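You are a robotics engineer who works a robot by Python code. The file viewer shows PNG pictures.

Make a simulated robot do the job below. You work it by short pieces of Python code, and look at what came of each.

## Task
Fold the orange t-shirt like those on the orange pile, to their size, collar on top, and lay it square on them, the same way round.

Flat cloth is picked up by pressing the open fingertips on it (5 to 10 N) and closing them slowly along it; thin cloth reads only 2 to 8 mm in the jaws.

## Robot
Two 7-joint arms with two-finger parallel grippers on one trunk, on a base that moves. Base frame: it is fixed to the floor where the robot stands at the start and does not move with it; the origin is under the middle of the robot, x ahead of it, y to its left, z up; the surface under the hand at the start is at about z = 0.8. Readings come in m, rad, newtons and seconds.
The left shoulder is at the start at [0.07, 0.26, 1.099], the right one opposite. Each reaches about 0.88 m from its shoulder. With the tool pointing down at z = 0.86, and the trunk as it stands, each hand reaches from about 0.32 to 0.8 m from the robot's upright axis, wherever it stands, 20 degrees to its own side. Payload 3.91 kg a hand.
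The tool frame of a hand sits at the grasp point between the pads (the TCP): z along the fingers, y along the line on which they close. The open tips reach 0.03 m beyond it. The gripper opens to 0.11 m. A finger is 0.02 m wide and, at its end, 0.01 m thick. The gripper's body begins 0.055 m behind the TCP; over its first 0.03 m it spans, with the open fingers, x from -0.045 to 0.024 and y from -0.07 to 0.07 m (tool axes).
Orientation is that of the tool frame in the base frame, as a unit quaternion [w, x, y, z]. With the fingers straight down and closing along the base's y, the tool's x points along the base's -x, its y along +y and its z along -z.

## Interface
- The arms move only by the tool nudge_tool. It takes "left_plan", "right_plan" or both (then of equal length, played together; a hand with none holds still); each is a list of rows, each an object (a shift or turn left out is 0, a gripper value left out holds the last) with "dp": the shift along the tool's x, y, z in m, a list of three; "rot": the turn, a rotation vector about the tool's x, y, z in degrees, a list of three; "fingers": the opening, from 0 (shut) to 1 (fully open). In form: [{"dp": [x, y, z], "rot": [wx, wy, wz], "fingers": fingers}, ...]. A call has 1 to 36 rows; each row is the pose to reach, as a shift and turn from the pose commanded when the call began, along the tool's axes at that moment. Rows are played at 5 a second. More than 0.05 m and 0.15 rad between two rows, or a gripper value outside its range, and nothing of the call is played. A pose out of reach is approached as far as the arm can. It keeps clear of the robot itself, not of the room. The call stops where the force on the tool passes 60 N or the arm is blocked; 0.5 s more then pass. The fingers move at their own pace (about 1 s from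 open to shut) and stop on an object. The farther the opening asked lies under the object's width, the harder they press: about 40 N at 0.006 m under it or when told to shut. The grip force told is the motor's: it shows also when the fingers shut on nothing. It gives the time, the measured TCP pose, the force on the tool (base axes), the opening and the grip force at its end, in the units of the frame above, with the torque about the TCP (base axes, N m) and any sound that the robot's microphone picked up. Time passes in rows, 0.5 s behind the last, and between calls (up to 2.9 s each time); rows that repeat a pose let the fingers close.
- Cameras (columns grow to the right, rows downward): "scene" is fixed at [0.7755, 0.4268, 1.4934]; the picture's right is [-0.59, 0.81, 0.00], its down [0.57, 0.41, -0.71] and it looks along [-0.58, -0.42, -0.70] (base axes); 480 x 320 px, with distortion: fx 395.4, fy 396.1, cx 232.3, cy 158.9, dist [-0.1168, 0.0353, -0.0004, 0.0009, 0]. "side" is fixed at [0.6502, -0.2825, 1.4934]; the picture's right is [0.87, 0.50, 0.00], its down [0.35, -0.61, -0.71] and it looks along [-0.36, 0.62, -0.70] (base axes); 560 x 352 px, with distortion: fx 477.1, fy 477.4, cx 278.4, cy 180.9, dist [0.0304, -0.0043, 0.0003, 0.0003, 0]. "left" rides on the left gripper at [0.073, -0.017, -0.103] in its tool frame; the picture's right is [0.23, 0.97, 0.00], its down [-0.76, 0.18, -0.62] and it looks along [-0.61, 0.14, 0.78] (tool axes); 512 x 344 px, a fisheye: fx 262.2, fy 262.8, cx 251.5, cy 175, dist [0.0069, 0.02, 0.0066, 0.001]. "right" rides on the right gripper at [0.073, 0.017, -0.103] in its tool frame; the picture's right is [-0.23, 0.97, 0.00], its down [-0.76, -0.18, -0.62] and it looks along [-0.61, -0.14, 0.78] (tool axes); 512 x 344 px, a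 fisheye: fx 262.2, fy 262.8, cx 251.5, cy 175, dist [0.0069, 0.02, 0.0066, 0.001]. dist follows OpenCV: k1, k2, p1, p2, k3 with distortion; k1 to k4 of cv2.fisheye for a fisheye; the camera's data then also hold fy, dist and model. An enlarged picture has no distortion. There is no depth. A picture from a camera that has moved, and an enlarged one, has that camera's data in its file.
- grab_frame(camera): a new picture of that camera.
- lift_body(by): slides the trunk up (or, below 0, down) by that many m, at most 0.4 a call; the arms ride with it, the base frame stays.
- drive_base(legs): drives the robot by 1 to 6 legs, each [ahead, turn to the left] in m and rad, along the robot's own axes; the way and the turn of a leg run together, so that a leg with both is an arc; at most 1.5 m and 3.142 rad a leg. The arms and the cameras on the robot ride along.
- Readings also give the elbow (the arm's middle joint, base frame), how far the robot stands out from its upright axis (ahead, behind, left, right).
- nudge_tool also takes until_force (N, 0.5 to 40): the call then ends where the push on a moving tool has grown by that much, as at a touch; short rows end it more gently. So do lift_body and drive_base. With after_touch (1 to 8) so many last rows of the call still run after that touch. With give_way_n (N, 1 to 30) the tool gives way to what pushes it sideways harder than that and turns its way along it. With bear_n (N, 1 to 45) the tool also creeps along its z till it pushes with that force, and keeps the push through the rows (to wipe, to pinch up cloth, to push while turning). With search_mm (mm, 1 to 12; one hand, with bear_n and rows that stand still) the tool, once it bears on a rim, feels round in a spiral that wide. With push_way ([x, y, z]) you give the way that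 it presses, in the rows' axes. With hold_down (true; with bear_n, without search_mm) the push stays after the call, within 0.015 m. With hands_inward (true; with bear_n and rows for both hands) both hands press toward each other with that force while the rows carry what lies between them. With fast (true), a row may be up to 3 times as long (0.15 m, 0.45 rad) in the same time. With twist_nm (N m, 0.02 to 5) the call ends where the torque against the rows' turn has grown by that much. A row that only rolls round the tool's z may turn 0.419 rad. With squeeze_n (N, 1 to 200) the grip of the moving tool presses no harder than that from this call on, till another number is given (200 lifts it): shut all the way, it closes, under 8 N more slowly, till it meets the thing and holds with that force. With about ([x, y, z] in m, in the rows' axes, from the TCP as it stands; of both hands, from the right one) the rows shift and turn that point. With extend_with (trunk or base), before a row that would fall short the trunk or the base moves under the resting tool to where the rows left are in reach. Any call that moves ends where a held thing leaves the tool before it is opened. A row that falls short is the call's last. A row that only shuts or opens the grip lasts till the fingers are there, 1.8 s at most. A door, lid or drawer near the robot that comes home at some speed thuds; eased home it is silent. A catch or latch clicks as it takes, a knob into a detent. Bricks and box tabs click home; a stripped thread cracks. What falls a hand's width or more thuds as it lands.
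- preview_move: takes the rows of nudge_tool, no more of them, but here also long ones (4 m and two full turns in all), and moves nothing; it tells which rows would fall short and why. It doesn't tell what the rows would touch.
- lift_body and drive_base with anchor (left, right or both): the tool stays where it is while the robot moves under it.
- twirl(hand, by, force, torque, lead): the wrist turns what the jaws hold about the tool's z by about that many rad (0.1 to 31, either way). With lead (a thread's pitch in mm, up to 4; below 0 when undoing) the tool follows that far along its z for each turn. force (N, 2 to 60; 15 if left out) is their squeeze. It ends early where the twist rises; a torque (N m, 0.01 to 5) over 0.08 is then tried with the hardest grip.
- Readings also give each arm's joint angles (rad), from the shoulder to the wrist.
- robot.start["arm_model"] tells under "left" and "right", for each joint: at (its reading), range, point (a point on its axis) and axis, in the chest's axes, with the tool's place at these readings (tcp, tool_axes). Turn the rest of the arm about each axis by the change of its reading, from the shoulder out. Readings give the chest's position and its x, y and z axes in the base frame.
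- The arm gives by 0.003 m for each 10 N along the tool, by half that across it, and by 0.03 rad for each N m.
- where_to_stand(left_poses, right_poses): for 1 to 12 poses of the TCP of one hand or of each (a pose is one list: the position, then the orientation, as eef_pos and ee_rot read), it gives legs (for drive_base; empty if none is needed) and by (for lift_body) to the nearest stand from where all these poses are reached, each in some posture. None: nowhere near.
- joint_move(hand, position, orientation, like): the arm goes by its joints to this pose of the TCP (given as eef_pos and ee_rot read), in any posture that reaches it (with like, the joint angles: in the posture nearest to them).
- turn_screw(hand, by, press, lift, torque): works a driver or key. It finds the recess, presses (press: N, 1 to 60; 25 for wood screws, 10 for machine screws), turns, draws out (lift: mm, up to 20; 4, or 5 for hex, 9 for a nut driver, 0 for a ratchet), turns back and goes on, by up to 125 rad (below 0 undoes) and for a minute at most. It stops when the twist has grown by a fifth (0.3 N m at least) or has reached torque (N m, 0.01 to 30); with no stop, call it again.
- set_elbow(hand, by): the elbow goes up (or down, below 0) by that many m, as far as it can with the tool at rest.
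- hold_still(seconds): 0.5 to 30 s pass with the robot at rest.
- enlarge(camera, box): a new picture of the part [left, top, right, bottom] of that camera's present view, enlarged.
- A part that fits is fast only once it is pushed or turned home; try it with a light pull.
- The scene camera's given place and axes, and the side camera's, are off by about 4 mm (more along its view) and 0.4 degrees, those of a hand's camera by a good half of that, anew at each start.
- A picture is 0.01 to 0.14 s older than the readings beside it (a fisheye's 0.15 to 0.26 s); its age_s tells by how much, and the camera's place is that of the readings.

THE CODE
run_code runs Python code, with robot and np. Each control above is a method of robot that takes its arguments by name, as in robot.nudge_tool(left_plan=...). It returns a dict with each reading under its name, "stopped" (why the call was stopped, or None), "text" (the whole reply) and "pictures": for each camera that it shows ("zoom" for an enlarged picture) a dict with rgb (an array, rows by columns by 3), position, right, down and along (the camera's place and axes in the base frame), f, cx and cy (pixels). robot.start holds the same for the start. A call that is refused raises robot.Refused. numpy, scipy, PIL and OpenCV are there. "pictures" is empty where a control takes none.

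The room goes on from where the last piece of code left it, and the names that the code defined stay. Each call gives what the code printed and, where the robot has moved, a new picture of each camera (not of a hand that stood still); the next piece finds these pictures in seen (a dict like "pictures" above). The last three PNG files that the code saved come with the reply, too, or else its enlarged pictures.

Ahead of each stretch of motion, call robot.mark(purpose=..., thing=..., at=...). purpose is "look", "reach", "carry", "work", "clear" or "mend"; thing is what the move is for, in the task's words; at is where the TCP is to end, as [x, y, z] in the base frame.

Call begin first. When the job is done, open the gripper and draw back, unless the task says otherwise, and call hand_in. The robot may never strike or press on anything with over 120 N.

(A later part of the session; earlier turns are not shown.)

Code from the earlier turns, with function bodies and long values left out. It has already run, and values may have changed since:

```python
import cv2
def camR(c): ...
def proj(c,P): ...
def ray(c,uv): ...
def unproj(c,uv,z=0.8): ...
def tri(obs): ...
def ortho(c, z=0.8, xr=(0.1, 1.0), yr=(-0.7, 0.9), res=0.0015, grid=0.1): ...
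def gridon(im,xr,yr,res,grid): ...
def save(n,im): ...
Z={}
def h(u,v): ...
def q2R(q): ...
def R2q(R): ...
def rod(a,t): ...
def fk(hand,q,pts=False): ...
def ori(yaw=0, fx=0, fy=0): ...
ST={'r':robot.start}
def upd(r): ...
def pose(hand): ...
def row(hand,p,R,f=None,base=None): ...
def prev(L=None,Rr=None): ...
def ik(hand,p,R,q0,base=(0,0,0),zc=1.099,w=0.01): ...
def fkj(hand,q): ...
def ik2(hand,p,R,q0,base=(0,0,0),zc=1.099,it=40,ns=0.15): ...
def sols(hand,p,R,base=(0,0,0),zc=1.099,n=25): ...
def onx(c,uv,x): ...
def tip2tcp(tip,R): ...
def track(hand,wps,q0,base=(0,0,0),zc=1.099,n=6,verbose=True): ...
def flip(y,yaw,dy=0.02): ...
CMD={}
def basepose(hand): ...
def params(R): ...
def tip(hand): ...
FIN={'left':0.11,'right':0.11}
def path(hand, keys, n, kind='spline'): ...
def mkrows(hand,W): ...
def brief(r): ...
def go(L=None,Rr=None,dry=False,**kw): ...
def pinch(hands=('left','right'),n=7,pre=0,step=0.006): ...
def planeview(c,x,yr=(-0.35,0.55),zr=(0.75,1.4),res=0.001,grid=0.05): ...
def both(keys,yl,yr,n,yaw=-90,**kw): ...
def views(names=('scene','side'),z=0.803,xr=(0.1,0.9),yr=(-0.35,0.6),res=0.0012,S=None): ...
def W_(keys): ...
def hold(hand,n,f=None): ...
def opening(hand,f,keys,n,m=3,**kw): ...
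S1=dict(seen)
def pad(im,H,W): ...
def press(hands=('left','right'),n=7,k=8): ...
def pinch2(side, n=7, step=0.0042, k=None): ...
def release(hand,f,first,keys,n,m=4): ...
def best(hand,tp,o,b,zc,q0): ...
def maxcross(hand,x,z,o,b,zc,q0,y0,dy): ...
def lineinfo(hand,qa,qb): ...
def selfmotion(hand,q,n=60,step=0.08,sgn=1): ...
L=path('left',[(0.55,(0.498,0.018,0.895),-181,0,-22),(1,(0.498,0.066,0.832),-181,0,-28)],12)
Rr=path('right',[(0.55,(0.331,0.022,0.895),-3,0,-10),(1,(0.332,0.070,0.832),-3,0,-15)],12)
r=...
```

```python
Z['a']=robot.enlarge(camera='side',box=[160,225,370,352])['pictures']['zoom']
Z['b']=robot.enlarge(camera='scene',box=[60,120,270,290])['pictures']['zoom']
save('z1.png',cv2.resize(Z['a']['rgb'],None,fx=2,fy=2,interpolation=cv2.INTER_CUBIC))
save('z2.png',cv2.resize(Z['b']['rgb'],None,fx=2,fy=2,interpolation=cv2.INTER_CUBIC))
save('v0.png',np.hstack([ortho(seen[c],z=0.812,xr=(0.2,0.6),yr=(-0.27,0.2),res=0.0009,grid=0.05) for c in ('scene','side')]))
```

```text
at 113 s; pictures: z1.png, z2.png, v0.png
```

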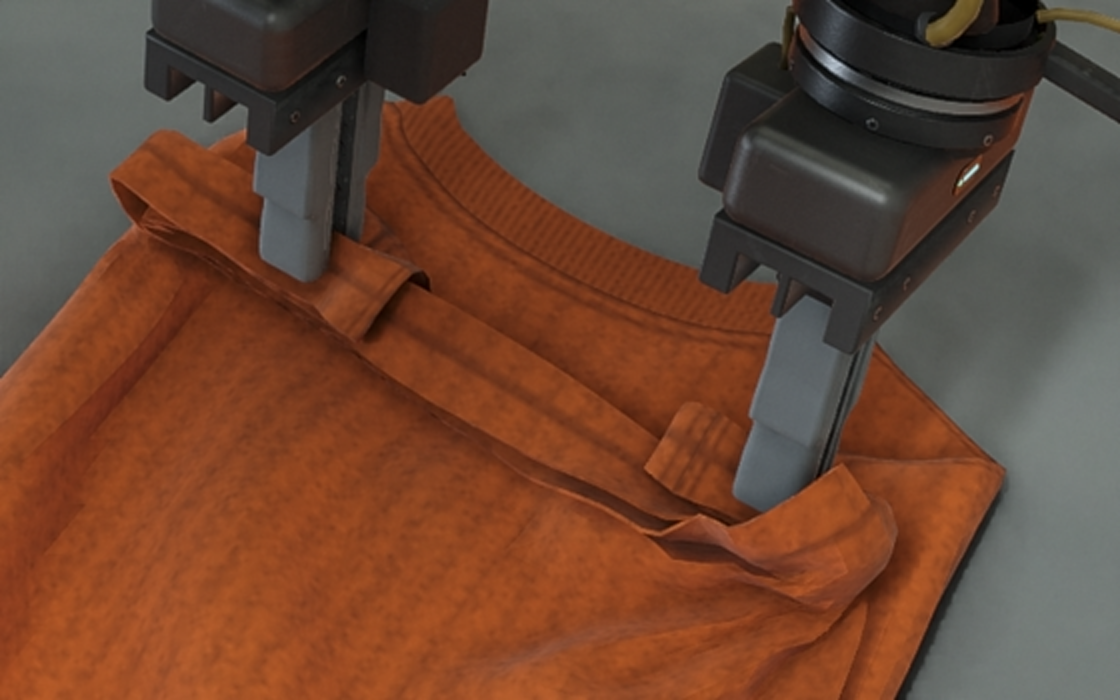

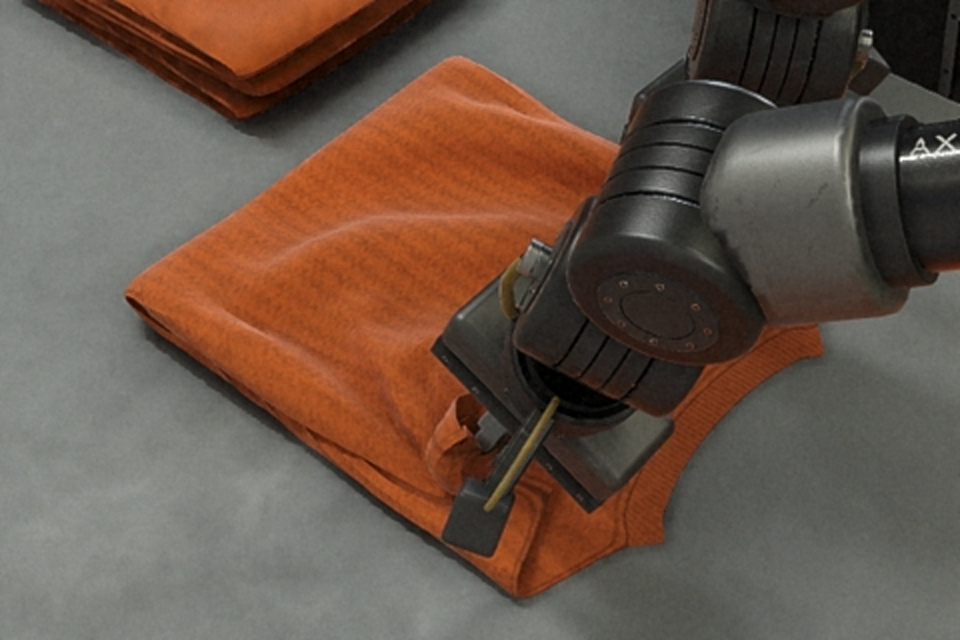

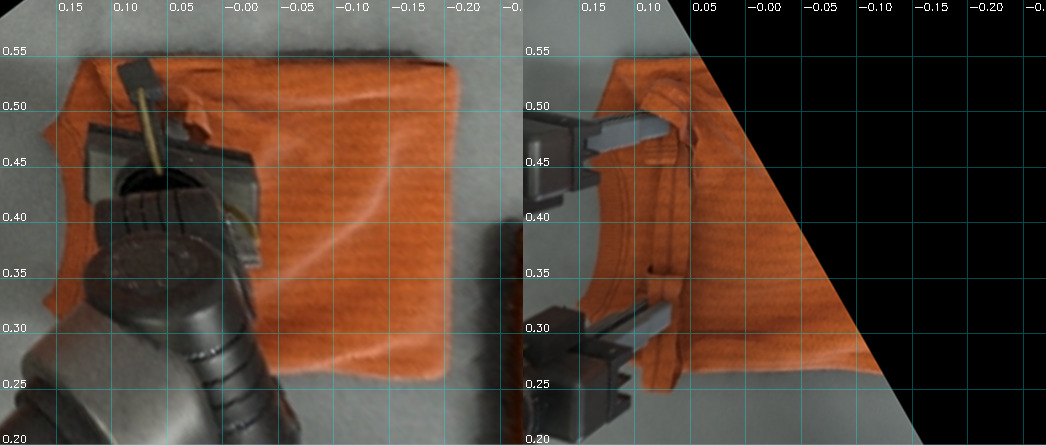

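```python
L=path('left',[(1,(0.498,0.066,0.836),-181,0,-5,0.066)],6)
Rr=path('right',[(1,(0.332,0.070,0.836),-3,0,0,0.066)],6)
r=go(L,Rr,dry=True)
if 'short' not in r['text']:
    robot.mark(purpose='clear',thing='orange t-shirt: let go of the hem',at=L[-1][0].tolist())
    r=go(L,Rr)
    Z['a']=robot.enlarge(camera='side',box=[160,225,370,352])['pictures']['zoom']
    save('z1.png',cv2.resize(Z['a']['rgb'],None,fx=2,fy=2,interpolation=cv2.INTER_CUBIC))
```

```text
left max step [0.003 0.081]
right max step [0.002 0.053]
every row is in reach
t 114.7 stopped: None base [-0.002, 0.0007, 0.09] chest [0.0002, 0.0005, 1.209]
  left tip [0.498 0.066 0.836] ypr [179.    0.3  -5. ] F [-0.3, 0.1, -0.4] w 0.066 g 0.0 q [ 1.65  0.06 -2.01  1.59 -1.05  0.08 -0.14] elb [0.425, 0.294, 1.227]
  right tip [0.332 0.07  0.836] ypr [-3.   0.1 -0.1] F [-0.5, -0.1, -0.1] w 0.0657 g 0.1 q [ 1.65 -0.22 -1.96  1.94 -1.17 -0.07 -2.44] elb [0.445, -0.111, 1.227]
at 115 s; pictures: scene, right, left, side, z1.png
```

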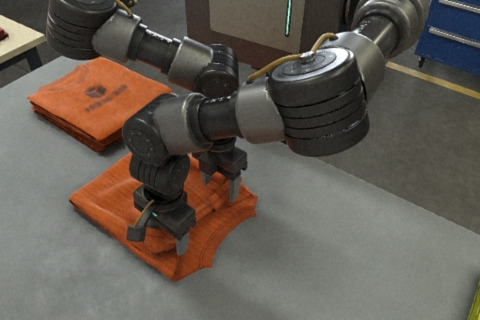

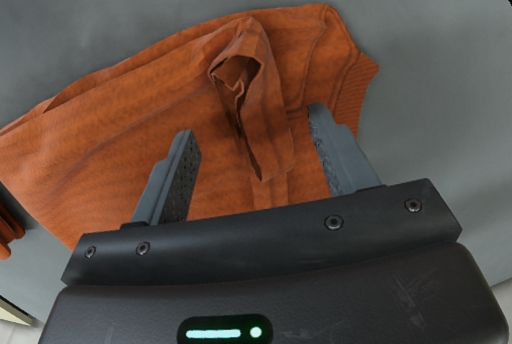

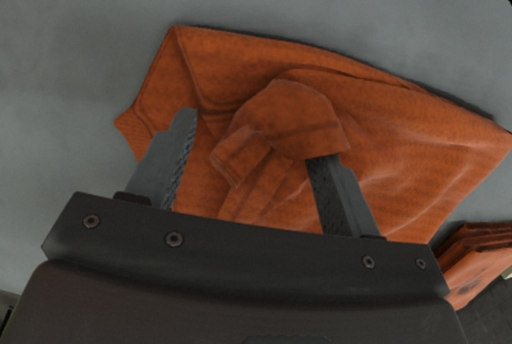

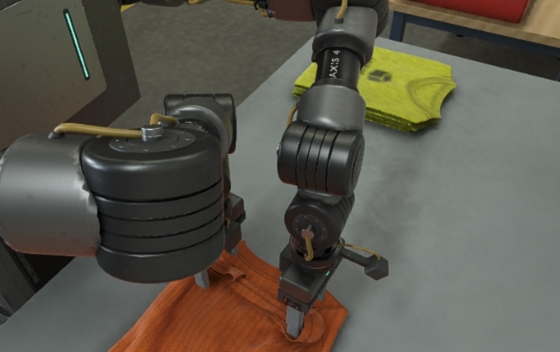

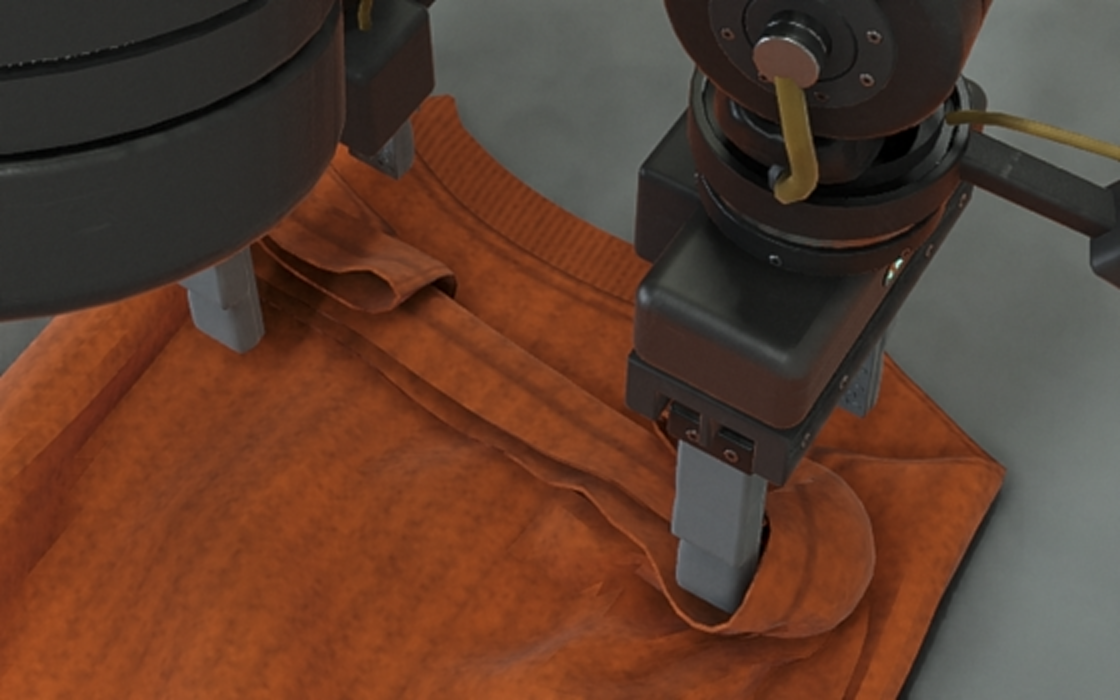

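```python
L=path('left',[(0.16,(0.498,0.066,0.862),-181,0,2),(0.32,(0.502,0.036,0.858),-181,0,10),(0.46,(0.504,0.034,0.829),-181,0,15),(0.56,(0.504,0.055,0.827),-181,0,15),(0.85,(0.505,0.13,0.826),-181,0,15),(1,(0.505,0.148,0.852),-181,0,15)],24,kind='pchip')
Rr=path('right',[(0.16,(0.326,0.066,0.858),-3,0,5),(0.32,(0.31,0.046,0.856),-3,0,11),(0.46,(0.305,0.044,0.829),-3,0,15),(0.56,(0.305,0.062,0.827),-3,0,15),(0.85,(0.305,0.133,0.826),-3,0,15),(1,(0.305,0.151,0.852),-3,0,15)],24,kind='pchip')
r=go(L,Rr,dry=True)
if 'short' not in r['text']:
    robot.mark(purpose='mend',thing='orange t-shirt: stroke the curled hem flat',at=L[-1][0].tolist())
    r=go(L,Rr)
    Z['a']=robot.enlarge(camera='side',box=[160,225,370,352])['pictures']['zoom']
    save('z1.png',cv2.resize(Z['a']['rgb'],None,fx=2,fy=2,interpolation=cv2.INTER_CUBIC))
```

```text
left max step [0.015 0.046]
right max step [0.014 0.035]
every row is in reach
t 120.0 stopped: None base [-0.002, 0.0007, 0.09] chest [0.0004, 0.0, 1.208]
  left tip [0.506 0.148 0.852] ypr [179.1   0.2  15.1] F [-0.2, 0.0, -0.3] w 0.066 g 0.0 q [ 1.74 -0.04 -2.15  1.54 -1.26  0.16 -0.14] elb [0.423, 0.259, 1.257]
  right tip [0.305 0.151 0.852] ypr [-3.  -0.1 15.1] F [0.0, -0.2, -0.3] w 0.0657 g 0.0 q [ 1.6  -0.24 -1.87  1.94 -1.07 -0.25 -2.44] elb [0.442, -0.102, 1.2091]
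at 120 s; pictures: scene, right, left, side, z1.png
```

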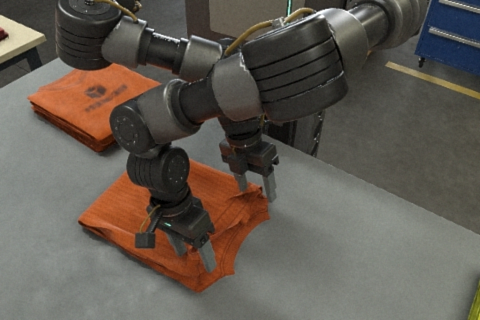

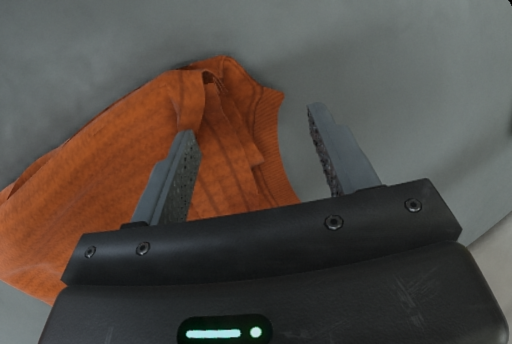

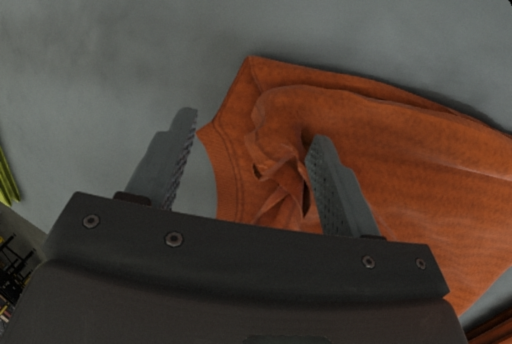

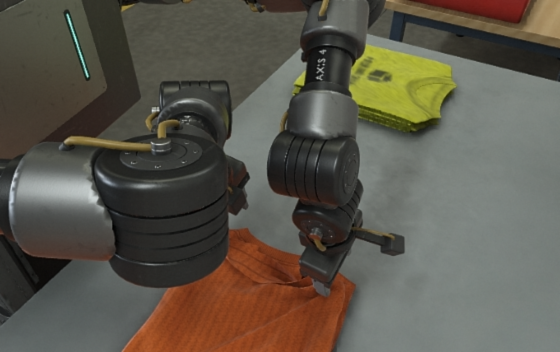

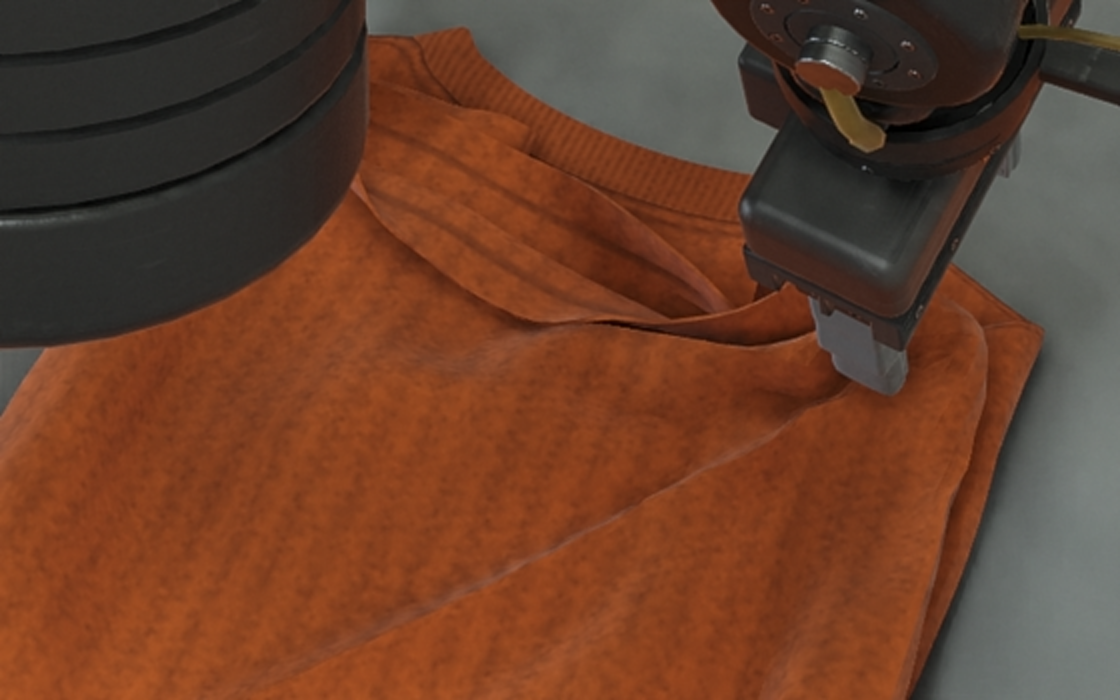

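```python
Z['a']=robot.enlarge(camera='right',box=[110,40,320,240])['pictures']['zoom']
Z['b']=robot.enlarge(camera='left',box=[180,40,380,240])['pictures']['zoom']
Z['c']=robot.enlarge(camera='scene',box=[70,150,285,300])['pictures']['zoom']
g=lambda im:(255*(im/255.)**0.75).astype(np.uint8)
save('z1.png',cv2.resize(np.hstack([g(Z['a']['rgb']),g(Z['b']['rgb'])]),None,fx=1.3,fy=1.3,interpolation=cv2.INTER_CUBIC))
save('z2.png',cv2.resize(Z['c']['rgb'],None,fx=2,fy=2,interpolation=cv2.INTER_CUBIC))
save('v0.png',np.vstack([np.hstack([ortho(seen[c],z=0.812,xr=(0.2,0.6),yr=(-0.22,0.25),res=0.0009,grid=0.05) for c in cs]) for cs in (('scene','side'),('left','right'))]))
```

```text
at 120 s; pictures: z1.png, z2.png, v0.png
```

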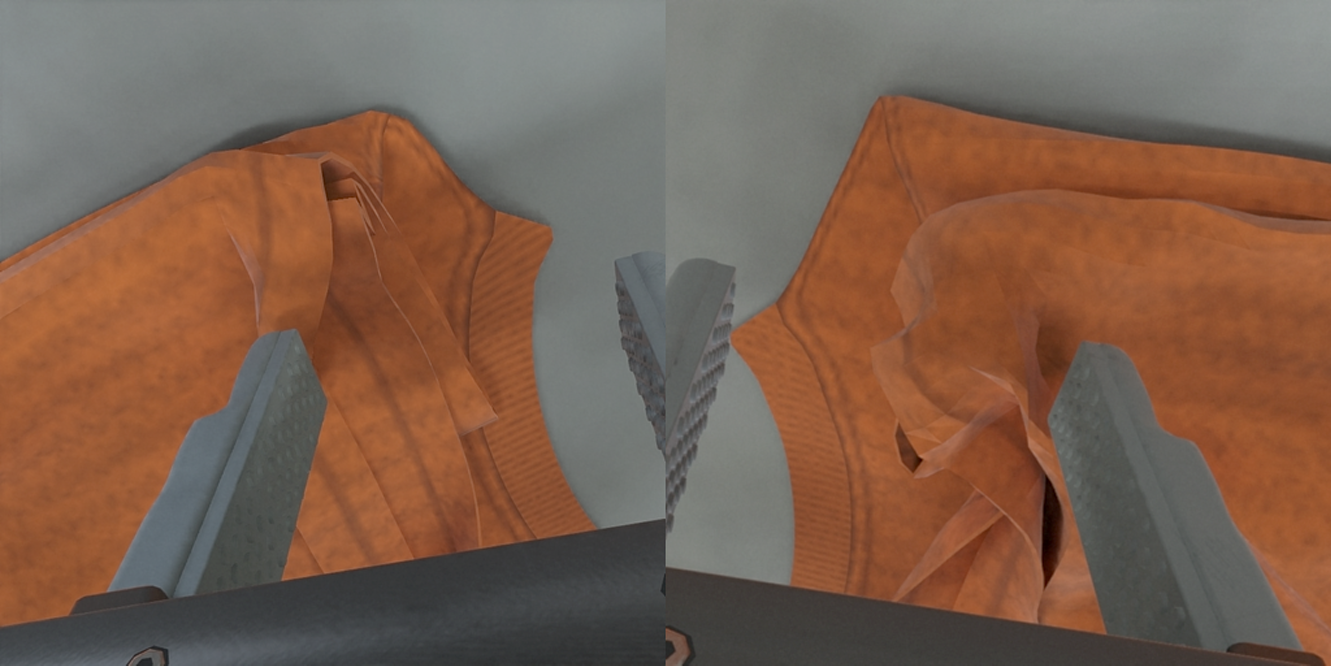

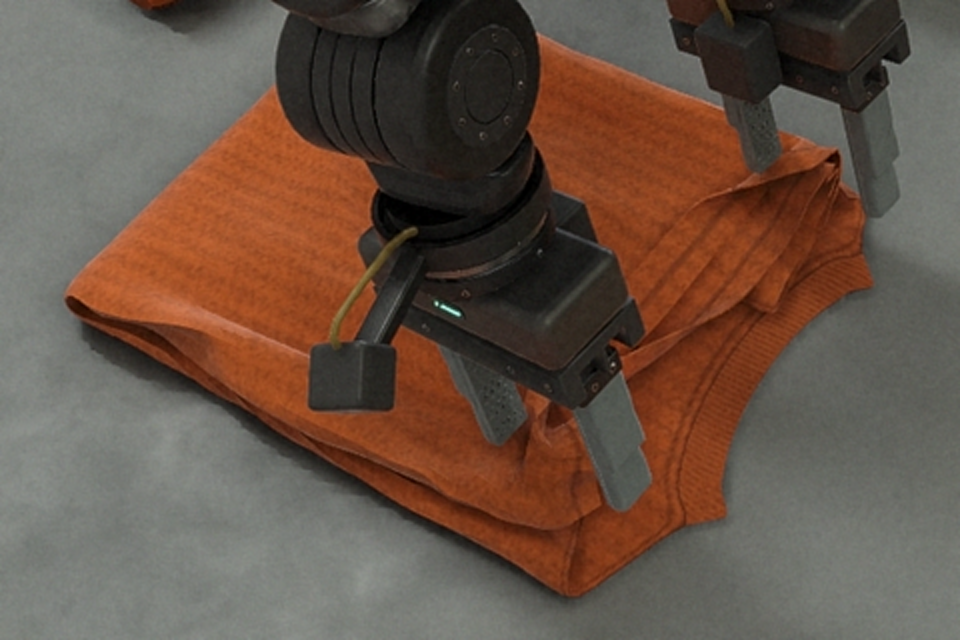

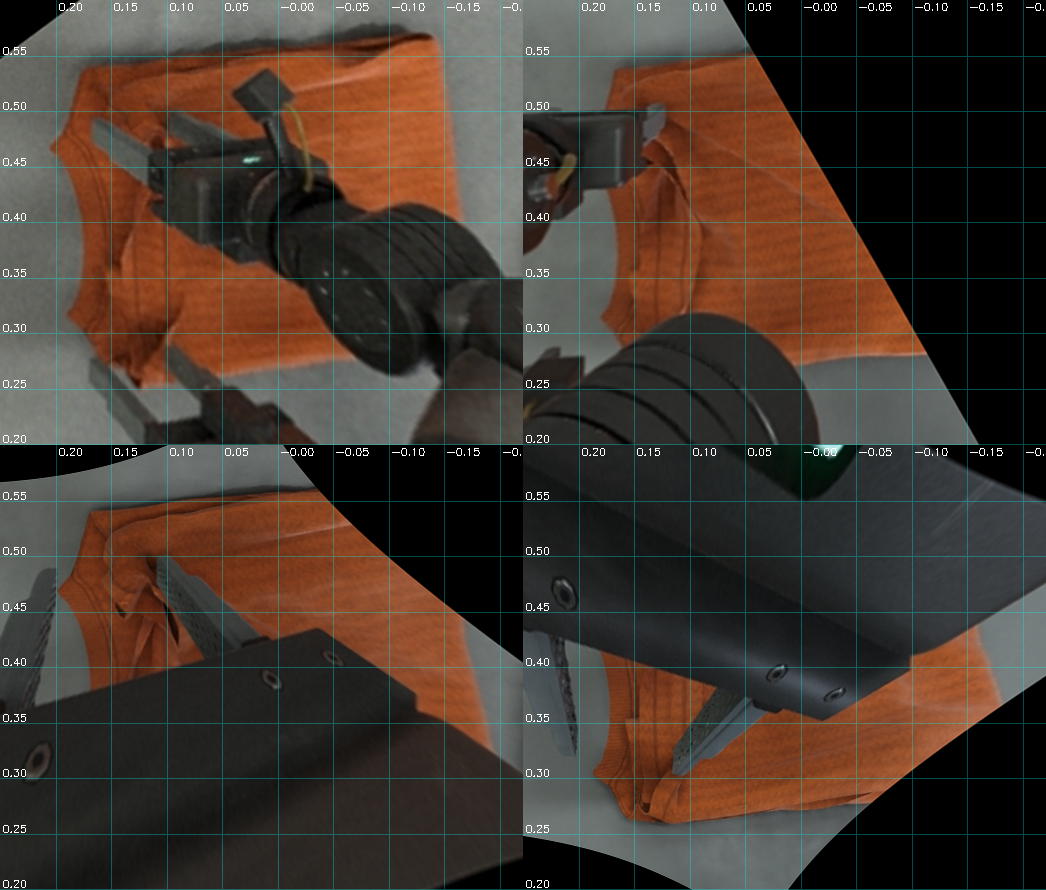

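```python
def summ(res): return ' '.join('%.3f/%.2f'%(a,b_) for a,b_ in res)
for hd in (-38,-44,-50):
  for z1,z2 in ((1.21,1.36),(1.25,1.42)):
    b=(0,0,hd)
    kL1=[((0.5,-0.15,0.9),-175,0,0),((0.525,-0.125,0.81),-175,0,0)]
    kR1=[((0.31,-0.2,0.9),-175,0,10),((0.33,-0.16,0.80),-175,0,10)]
    qa,ra=track('left',W_(kL1),[1.8,0.9,-2.1,2,-1.1,0,0.3],b,z1,verbose=False); qb,rb=track('right',W_(kR1),[1.7,-0.1,-2,2,-1.1,0,0.3],b,z1,verbose=False)
    dz=z2-z1
    kL=[((0.525,-0.125,0.81+dz),-175,0,0),((0.48,-0.2,1.18),-178,0,-10),((0.355,-0.62,1.19),-180,0,-45),((0.355,-0.45,1.03),-180,0,-38),((0.355,-0.272,0.87),-180,0,-30)]
    kR=[((0.33,-0.16,0.80+dz),-175,0,10),((0.28,-0.21,1.18),-178,0,0),((0.155,-0.62,1.19),-180,0,-25),((0.155,-0.45,1.03),-180,0,-25),((0.155,-0.272,0.87),-180,0,-25)]
    qa,ra2=track('left',W_(kL),qa,b,z2,verbose=False); qb,rb2=track('right',W_(kR),qb,b,z2,verbose=False)
    print(hd,z1,z2,'\n  L',summ(ra[1:]+ra2[1:]),'\n  R',summ(rb[1:]+rb2[1:]),qb.round(2))
```

```text
-38 1.21 1.36 
  L 0.000/0.42 0.000/0.44 0.000/0.02 0.000/0.42 0.000/0.48 
  R 0.000/0.25 0.000/0.36 0.000/0.17 0.000/0.08 0.000/0.01 [ 1.34 -0.39 -2.42  2.07 -1.44 -0.42  0.37]
-38 1.25 1.42 
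  L 0.000/0.44 0.000/0.44 0.000/0.02 0.000/0.42 0.000/0.48 
  R 0.000/0.25 0.000/0.32 0.000/0.19 0.000/0.14 0.000/0.01 [ 1.16 -0.32 -2.45  1.85 -1.45 -0.54  0.2 ]
-44 1.21 1.36 
  L 0.000/0.41 0.000/0.40 0.000/0.19 0.000/0.51 0.000/0.43 
  R 0.000/0.15 0.000/0.27 0.000/0.23 0.000/0.19 0.009/0.01 [ 1.33 -0.38 -2.36  2.   -1.46 -0.44  0.19]
-44 1.25 1.42 
  L 0.000/0.44 0.000/0.40 0.000/0.19 0.000/0.51 0.000/0.43 
  R 0.000/0.15 0.000/0.23 0.000/0.24 0.000/0.18 0.000/0.01 [ 1.16 -0.36 -2.42  1.79 -1.46 -0.54  0.07]
-50 1.21 1.36 
  L 0.000/0.40 0.000/0.30 0.000/0.34 0.000/0.47 0.000/0.43 
  R 0.000/0.04 0.000/0.18 0.000/0.27 0.000/0.26 0.014/0.01 [ 1.33 -0.39 -2.32  1.93 -1.46 -0.45  0.03]
-50 1.25 1.42 
  L 0.000/0.43 0.000/0.29 0.000/0.35 0.000/0.47 0.000/0.43 
  R 0.000/0.04 0.000/0.14 0.000/0.28 0.000/0.23 0.002/0.01 [ 1.16 -0.39 -2.39  1.72 -1.46 -0.56 -0.08]
at 120 s; pictures: none, as the robot has not moved
```

```python
c=seen['scene'].copy(); im=cv2.resize((255*(S1['scene']['rgb']/255.)**0.55).astype(np.uint8),None,fx=3,fy=3,interpolation=cv2.INTER_CUBIC)
for x,y,col in ((-0.06,0.1,(255,0,0)),(-0.06,-0.1,(255,0,0)),(-0.15,0.1,(0,255,0)),(0,0.13,(0,0,255))):
    uv=proj(S1['scene'],[[x,y,z] for z in np.linspace(0.6,1.1,12)])*3+1
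    for p in uv: cv2.circle(im,tuple(int(v) for v in p),2,col,-1)
save('z1.png',im[0:600,600:1200])
```

```text
at 120 s; pictures: z1.png
```

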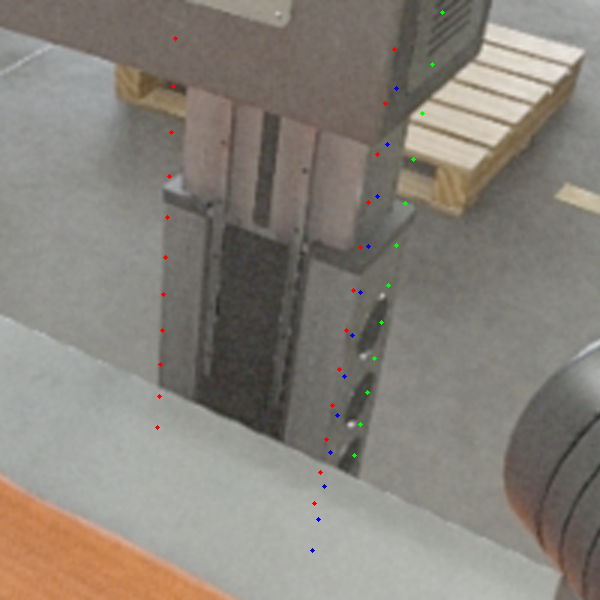

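```python
L=path('left',[(0.3,(0.503,0.165,0.895),-172,0,10,0.06),(1,(0.465,0.275,0.925),-130,0,0,0.05)],18)
Rr=path('right',[(0.3,(0.308,0.15,0.895),-35,0,12,0.06),(1,(0.335,0.13,0.925),-130,0,5,0.05)],18)
r=go(L,Rr,dry=True)
if 'short' not in r['text']:
    robot.mark(purpose='reach',thing='folded orange t-shirt, its fold end',at=[0.525,-0.125,0.84])
    r=go(L,Rr)
    S2={k:robot.grab_frame(camera=k)['pictures'][k] for k in ('scene','side','left','right')}
    r=upd(robot.drive_base(legs=[[0,float(np.radians(-41)-ST['r']['robot x, y, heading'][2])]])); CMD.clear(); brief(r)
```

```text
left max step [0.014 0.082]
right max step [0.01  0.169]
every row is in reach
Traceback (most recent call last):
  File "code68", line 7, in <module>
    r=go(L,Rr)
  File "code13", line 52, in go
    r=upd(robot.nudge_tool(**plans,**kw))
          ~~~~~~~~~~~~~~~~^^^^^^^^^^^^^^
Refused: row 10 steps farther than a row can; nothing moved
at 120 s; pictures: scene, side
```

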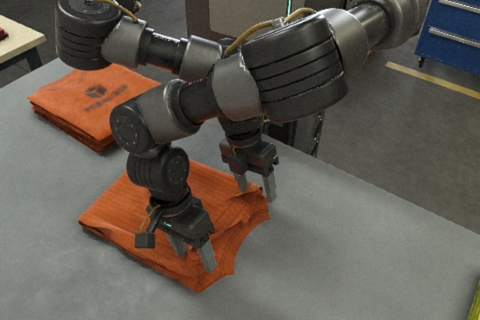

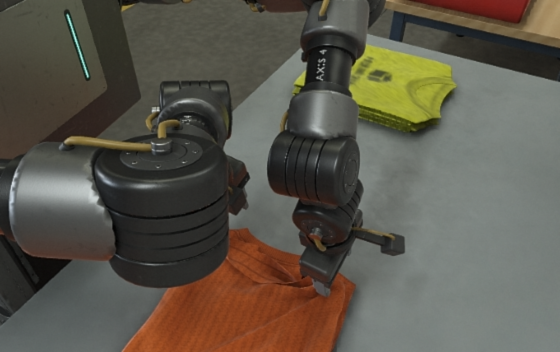

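```python
L=path('left',[(0.3,(0.503,0.165,0.895),-172,0,10,0.06),(1,(0.465,0.275,0.925),-130,0,0,0.05)],22)
Rr=path('right',[(0.3,(0.308,0.15,0.895),-37,0,12,0.06),(1,(0.335,0.13,0.925),-130,0,5,0.05)],22)
r=go(L,Rr,dry=True)
if 'short' not in r['text']:
    robot.mark(purpose='reach',thing='folded orange t-shirt, its fold end',at=[0.525,-0.125,0.84])
    r=go(L,Rr)
    S2={k:robot.grab_frame(camera=k)['pictures'][k] for k in ('scene','side','left','right')}
    r=upd(robot.drive_base(legs=[[0,float(np.radians(-41)-ST['r']['robot x, y, heading'][2])]])); CMD.clear(); brief(r)
```

```text
left max step [0.011 0.067]
right max step [0.008 0.133]
every row is in reach
t 125.0 stopped: None base [-0.002, 0.0007, 0.09] chest [-0.0, 0.0003, 1.2096]
  left tip [0.464 0.275 0.925] ypr [-130.1   -0.     0.1] F [0.3, 0.3, -0.5] w 0.0512 g 0.0 q [ 1.89  0.55 -2.04  1.97 -1.2   0.14  0.59] elb [0.354, 0.468, 1.302]
  right tip [0.335 0.13  0.925] ypr [-130.2    0.     5.1] F [-0.4, 0.1, 0.0] w 0.0518 g 0.1 q [ 1.8  -0.24 -1.76  1.89 -1.2   0.08 -0.21] elb [0.433, -0.101, 1.284]
t 127.8 stopped: None base [-0.0041, 0.0025, -0.721] chest [0.0002, -0.0004, 1.2096]
  left tip [ 0.52  -0.147  0.925] ypr [-176.4   -0.     0.2] F [0.1, -0.1, -0.3] w 0.0512 g 0.1 q [ 1.89  0.55 -2.04  1.96 -1.2   0.14  0.59] elb [0.583, 0.066, 1.301]
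  right tip [ 0.325 -0.153  0.925] ypr [-176.4    3.7    3.4] F [-0.3, 0.0, -0.3] w 0.0518 g 0.1 q [ 1.79 -0.25 -1.76  1.89 -1.2   0.08 -0.21] elb [0.226, -0.382, 1.284]
at 128 s; pictures: scene, right, left, side
```

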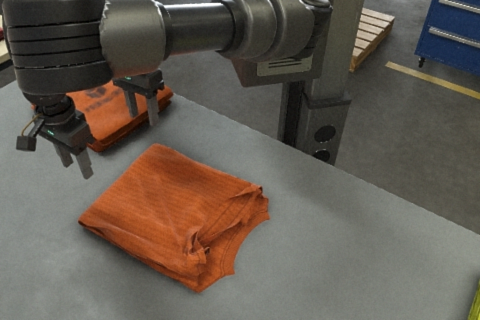

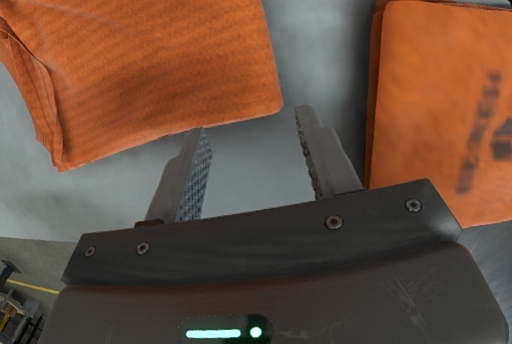

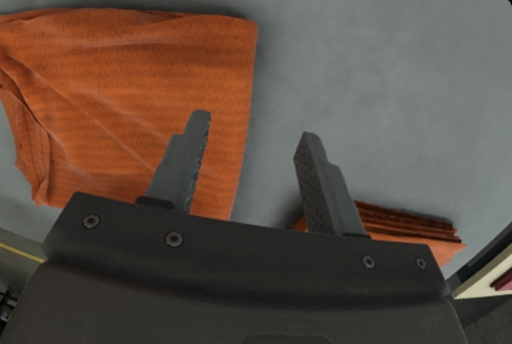

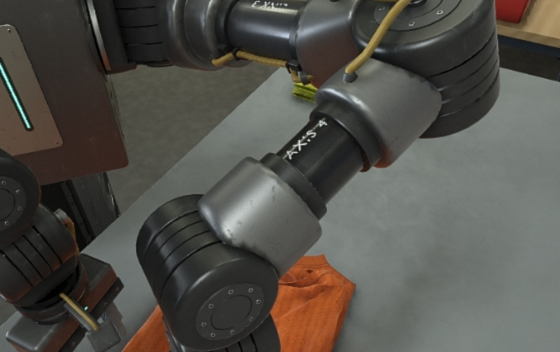

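```python
Z['c']=robot.enlarge(camera='scene',box=[70,135,285,300])['pictures']['zoom']
save('z1.png',cv2.resize(Z['c']['rgb'],None,fx=2.4,fy=2.4,interpolation=cv2.INTER_CUBIC))
save('v0.png',ortho(Z['c'],z=0.81,xr=(0.22,0.6),yr=(-0.24,0.24),res=0.0005,grid=0.05))
save('v1.png',np.hstack([ortho(seen[c],z=0.81,xr=(0.1,0.6),yr=(-0.35,0.05),res=0.0007,grid=0.05) for c in ('left','right')]))
```

```text
at 128 s; pictures: z1.png, v0.png, v1.png
```

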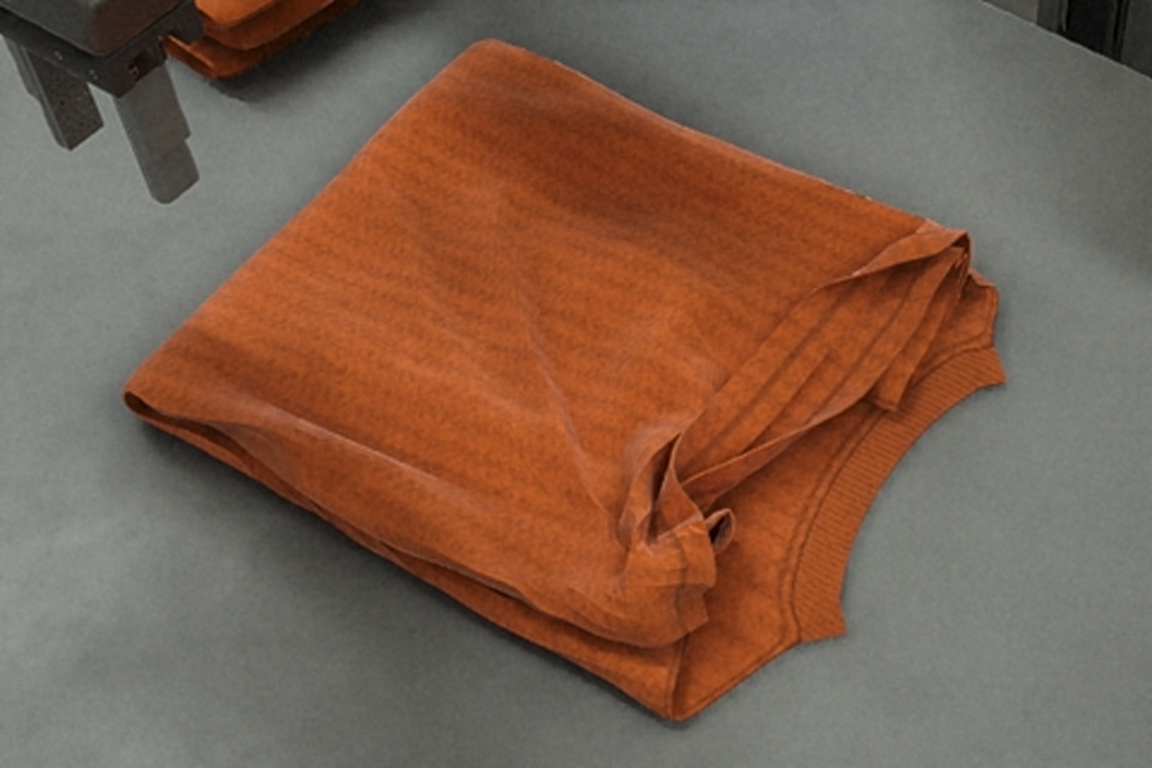

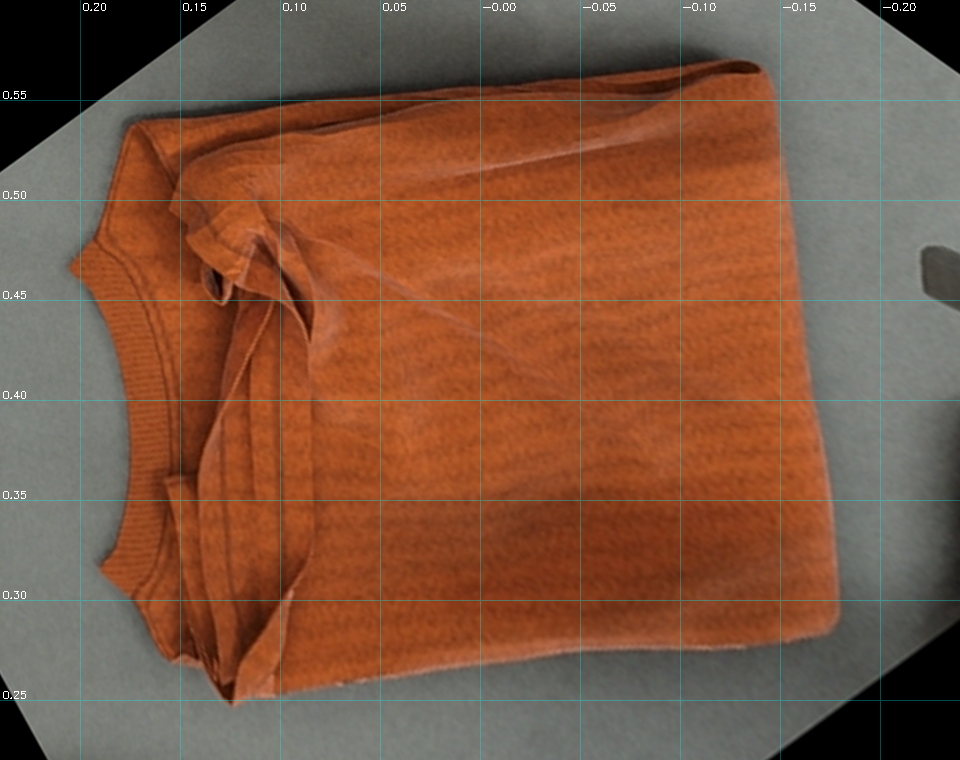

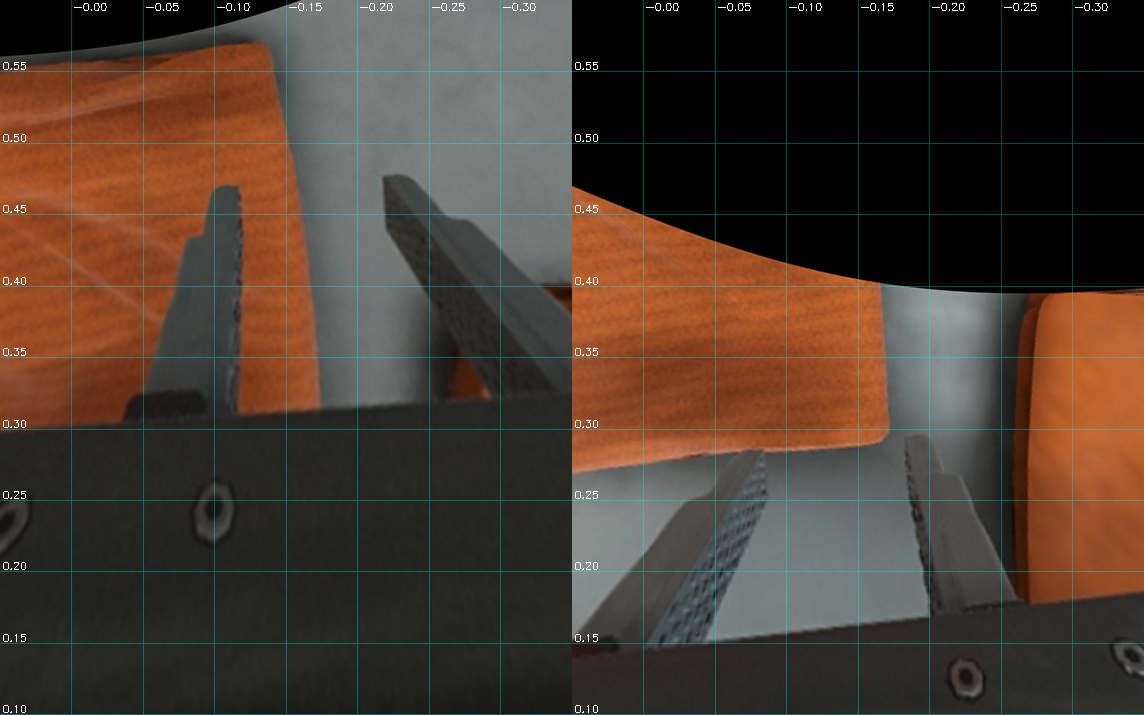

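```python
FIN['left']=0.0512;FIN['right']=0.0518
L=path('left',[(0.55,(0.525,-0.133,0.865),-174.5,-1,7),(1,(0.526,-0.131,0.822),-173.5,-1,10)],9)
Rr=path('right',[(0.55,(0.328,-0.156,0.865),-174.5,0,8),(1,(0.329,-0.156,0.822),-174.5,-1,10)],9)
r=go(L,Rr,dry=True)
if 'short' not in r['text']:
    robot.mark(purpose='reach',thing='folded orange t-shirt, its fold end: press and pinch',at=[0.526,-0.134,0.838])
    r=go(L,Rr)
    if not r['stopped']: r=press(n=7,k=10)
```

```text
left max step [0.015 0.032]
right max step [0.015 0.028]
every row is in reach
t 129.9 stopped: None base [-0.0041, 0.0025, -0.719] chest [0.0005, 0.0, 1.2096]
  left tip [ 0.526 -0.131  0.822] ypr [-173.6   -0.8    9.8] F [-0.4, -0.1, 0.1] w 0.0512 g 0.0 q [ 1.67  0.44 -2.12  1.74 -1.2   0.09  0.54] elb [0.58, 0.018, 1.23]
  right tip [ 0.329 -0.156  0.822] ypr [-174.4   -1.1    9.8] F [-0.2, 0.1, 0.0] w 0.0518 g 0.1 q [ 1.56 -0.22 -1.92  1.7  -1.08  0.03 -0.48] elb [0.226, -0.399, 1.1951]
t 132.1 stopped: None base [-0.0041, 0.0025, -0.721] chest [-0.0008, 0.0003, 1.2098]
  left tip [ 0.526 -0.128  0.806] ypr [-173.4   -0.8    9.5] F [0.1, -1.3, 7.0] w 0.0512 g 0.1 q [ 1.64  0.44 -2.13  1.73 -1.18  0.06  0.53] elb [0.581, 0.019, 1.217]
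  right tip [ 0.328 -0.153  0.806] ypr [-174.5   -0.9    9.6] F [-0.2, -0.4, 8.3] w 0.0515 g 0.1 q [ 1.53 -0.23 -1.95  1.68 -1.06  0.   -0.49] elb [0.228, -0.394, 1.183]
at 132 s; pictures: scene, right, left, side
```

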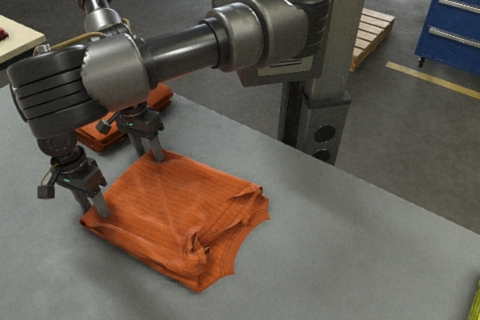

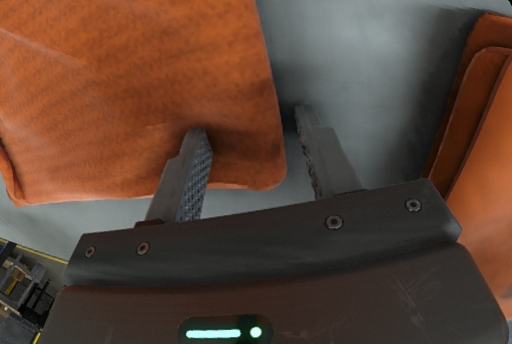

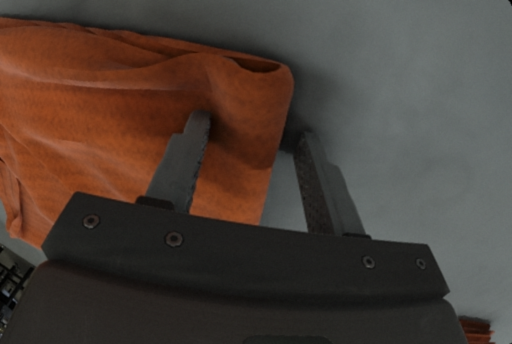

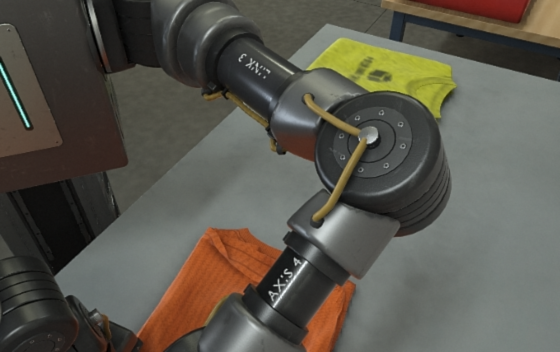

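```python
print(pose('left')[1][:,1],pose('right')[1][:,1])
r=pinch2({'left':1,'right':1},n=7)
Z['c']=robot.enlarge(camera='scene',box=[55,125,200,235])['pictures']['zoom']
save('z1.png',cv2.resize(Z['c']['rgb'],None,fx=2,fy=2,interpolation=cv2.INTER_CUBIC))
```

```text
[ 0.113 -0.98  -0.165] [ 0.095 -0.981 -0.168]
t 137.4 stopped: None base [-0.0041, 0.0025, -0.721] chest [-0.0011, 0.0009, 1.2095]
  left tip [ 0.528 -0.148  0.806] ypr [-173.4   -1.    10.1] F [-1.1, 2.0, 8.1] w 0.0074 g 18.2 q [ 1.63  0.39 -2.12  1.64 -1.2   0.11  0.5 ] elb [0.573, -0.0, 1.216]
  right tip [ 0.331 -0.172  0.807] ypr [-174.2   -1.    10.3] F [-0.3, 1.6, 7.0] w 0.0068 g 33.5 q [ 1.53 -0.18 -1.95  1.67 -1.05  0.02 -0.55] elb [0.22, -0.411, 1.185]
at 138 s; pictures: scene, right, left, side, z1.png
```

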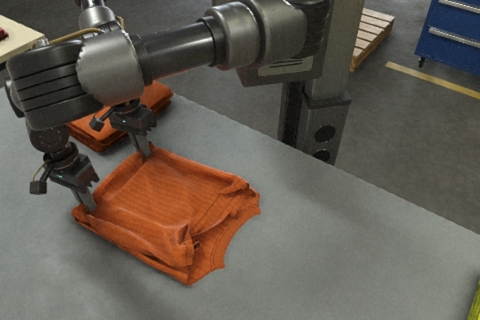

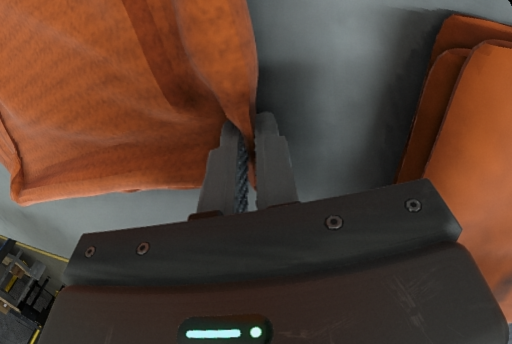

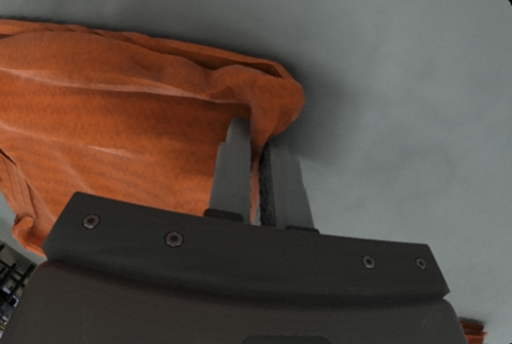

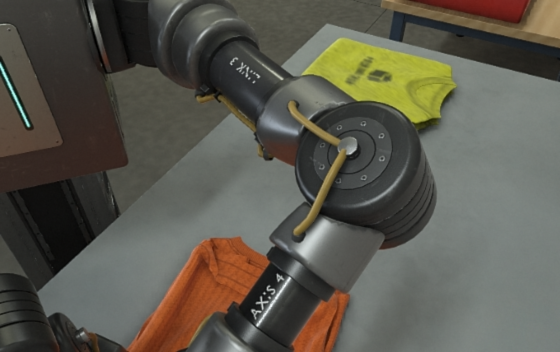

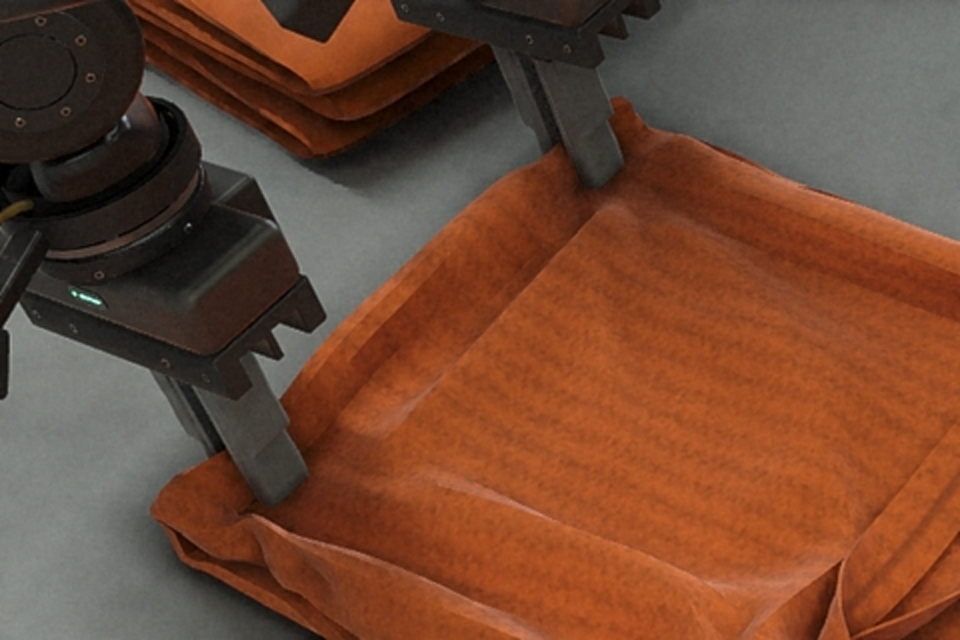

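```python
robot.mark(purpose='carry',thing='folded orange t-shirt, to the orange pile',at=[0.355,-0.285,0.90])
r=upd(robot.lift_body(by=0.2)); CMD.clear(); brief(r)
Z['c']=robot.enlarge(camera='scene',box=[10,40,260,300])['pictures']['zoom']
save('z1.png',cv2.resize(Z['c']['rgb'],None,fx=2.4,fy=2.4,interpolation=cv2.INTER_CUBIC))
```

```text
t 140.5 stopped: None base [-0.0041, 0.0025, -0.719] chest [0.0009, 0.0, 1.4101]
  left tip [ 0.529 -0.149  1.002] ypr [-173.4   -1.1    9.7] F [-0.2, -0.1, -0.7] w 0.0071 g 17.2 q [ 1.63  0.39 -2.13  1.64 -1.18  0.1   0.5 ] elb [0.573, 0.0, 1.414]
  right tip [ 0.332 -0.174  1.002] ypr [-174.2   -1.1    9.8] F [0.4, 0.3, -0.8] w 0.0065 g 32.1 q [ 1.53 -0.19 -1.96  1.67 -1.05  0.01 -0.55] elb [0.221, -0.409, 1.383]
at 141 s; pictures: scene, right, left, side, z1.png
```

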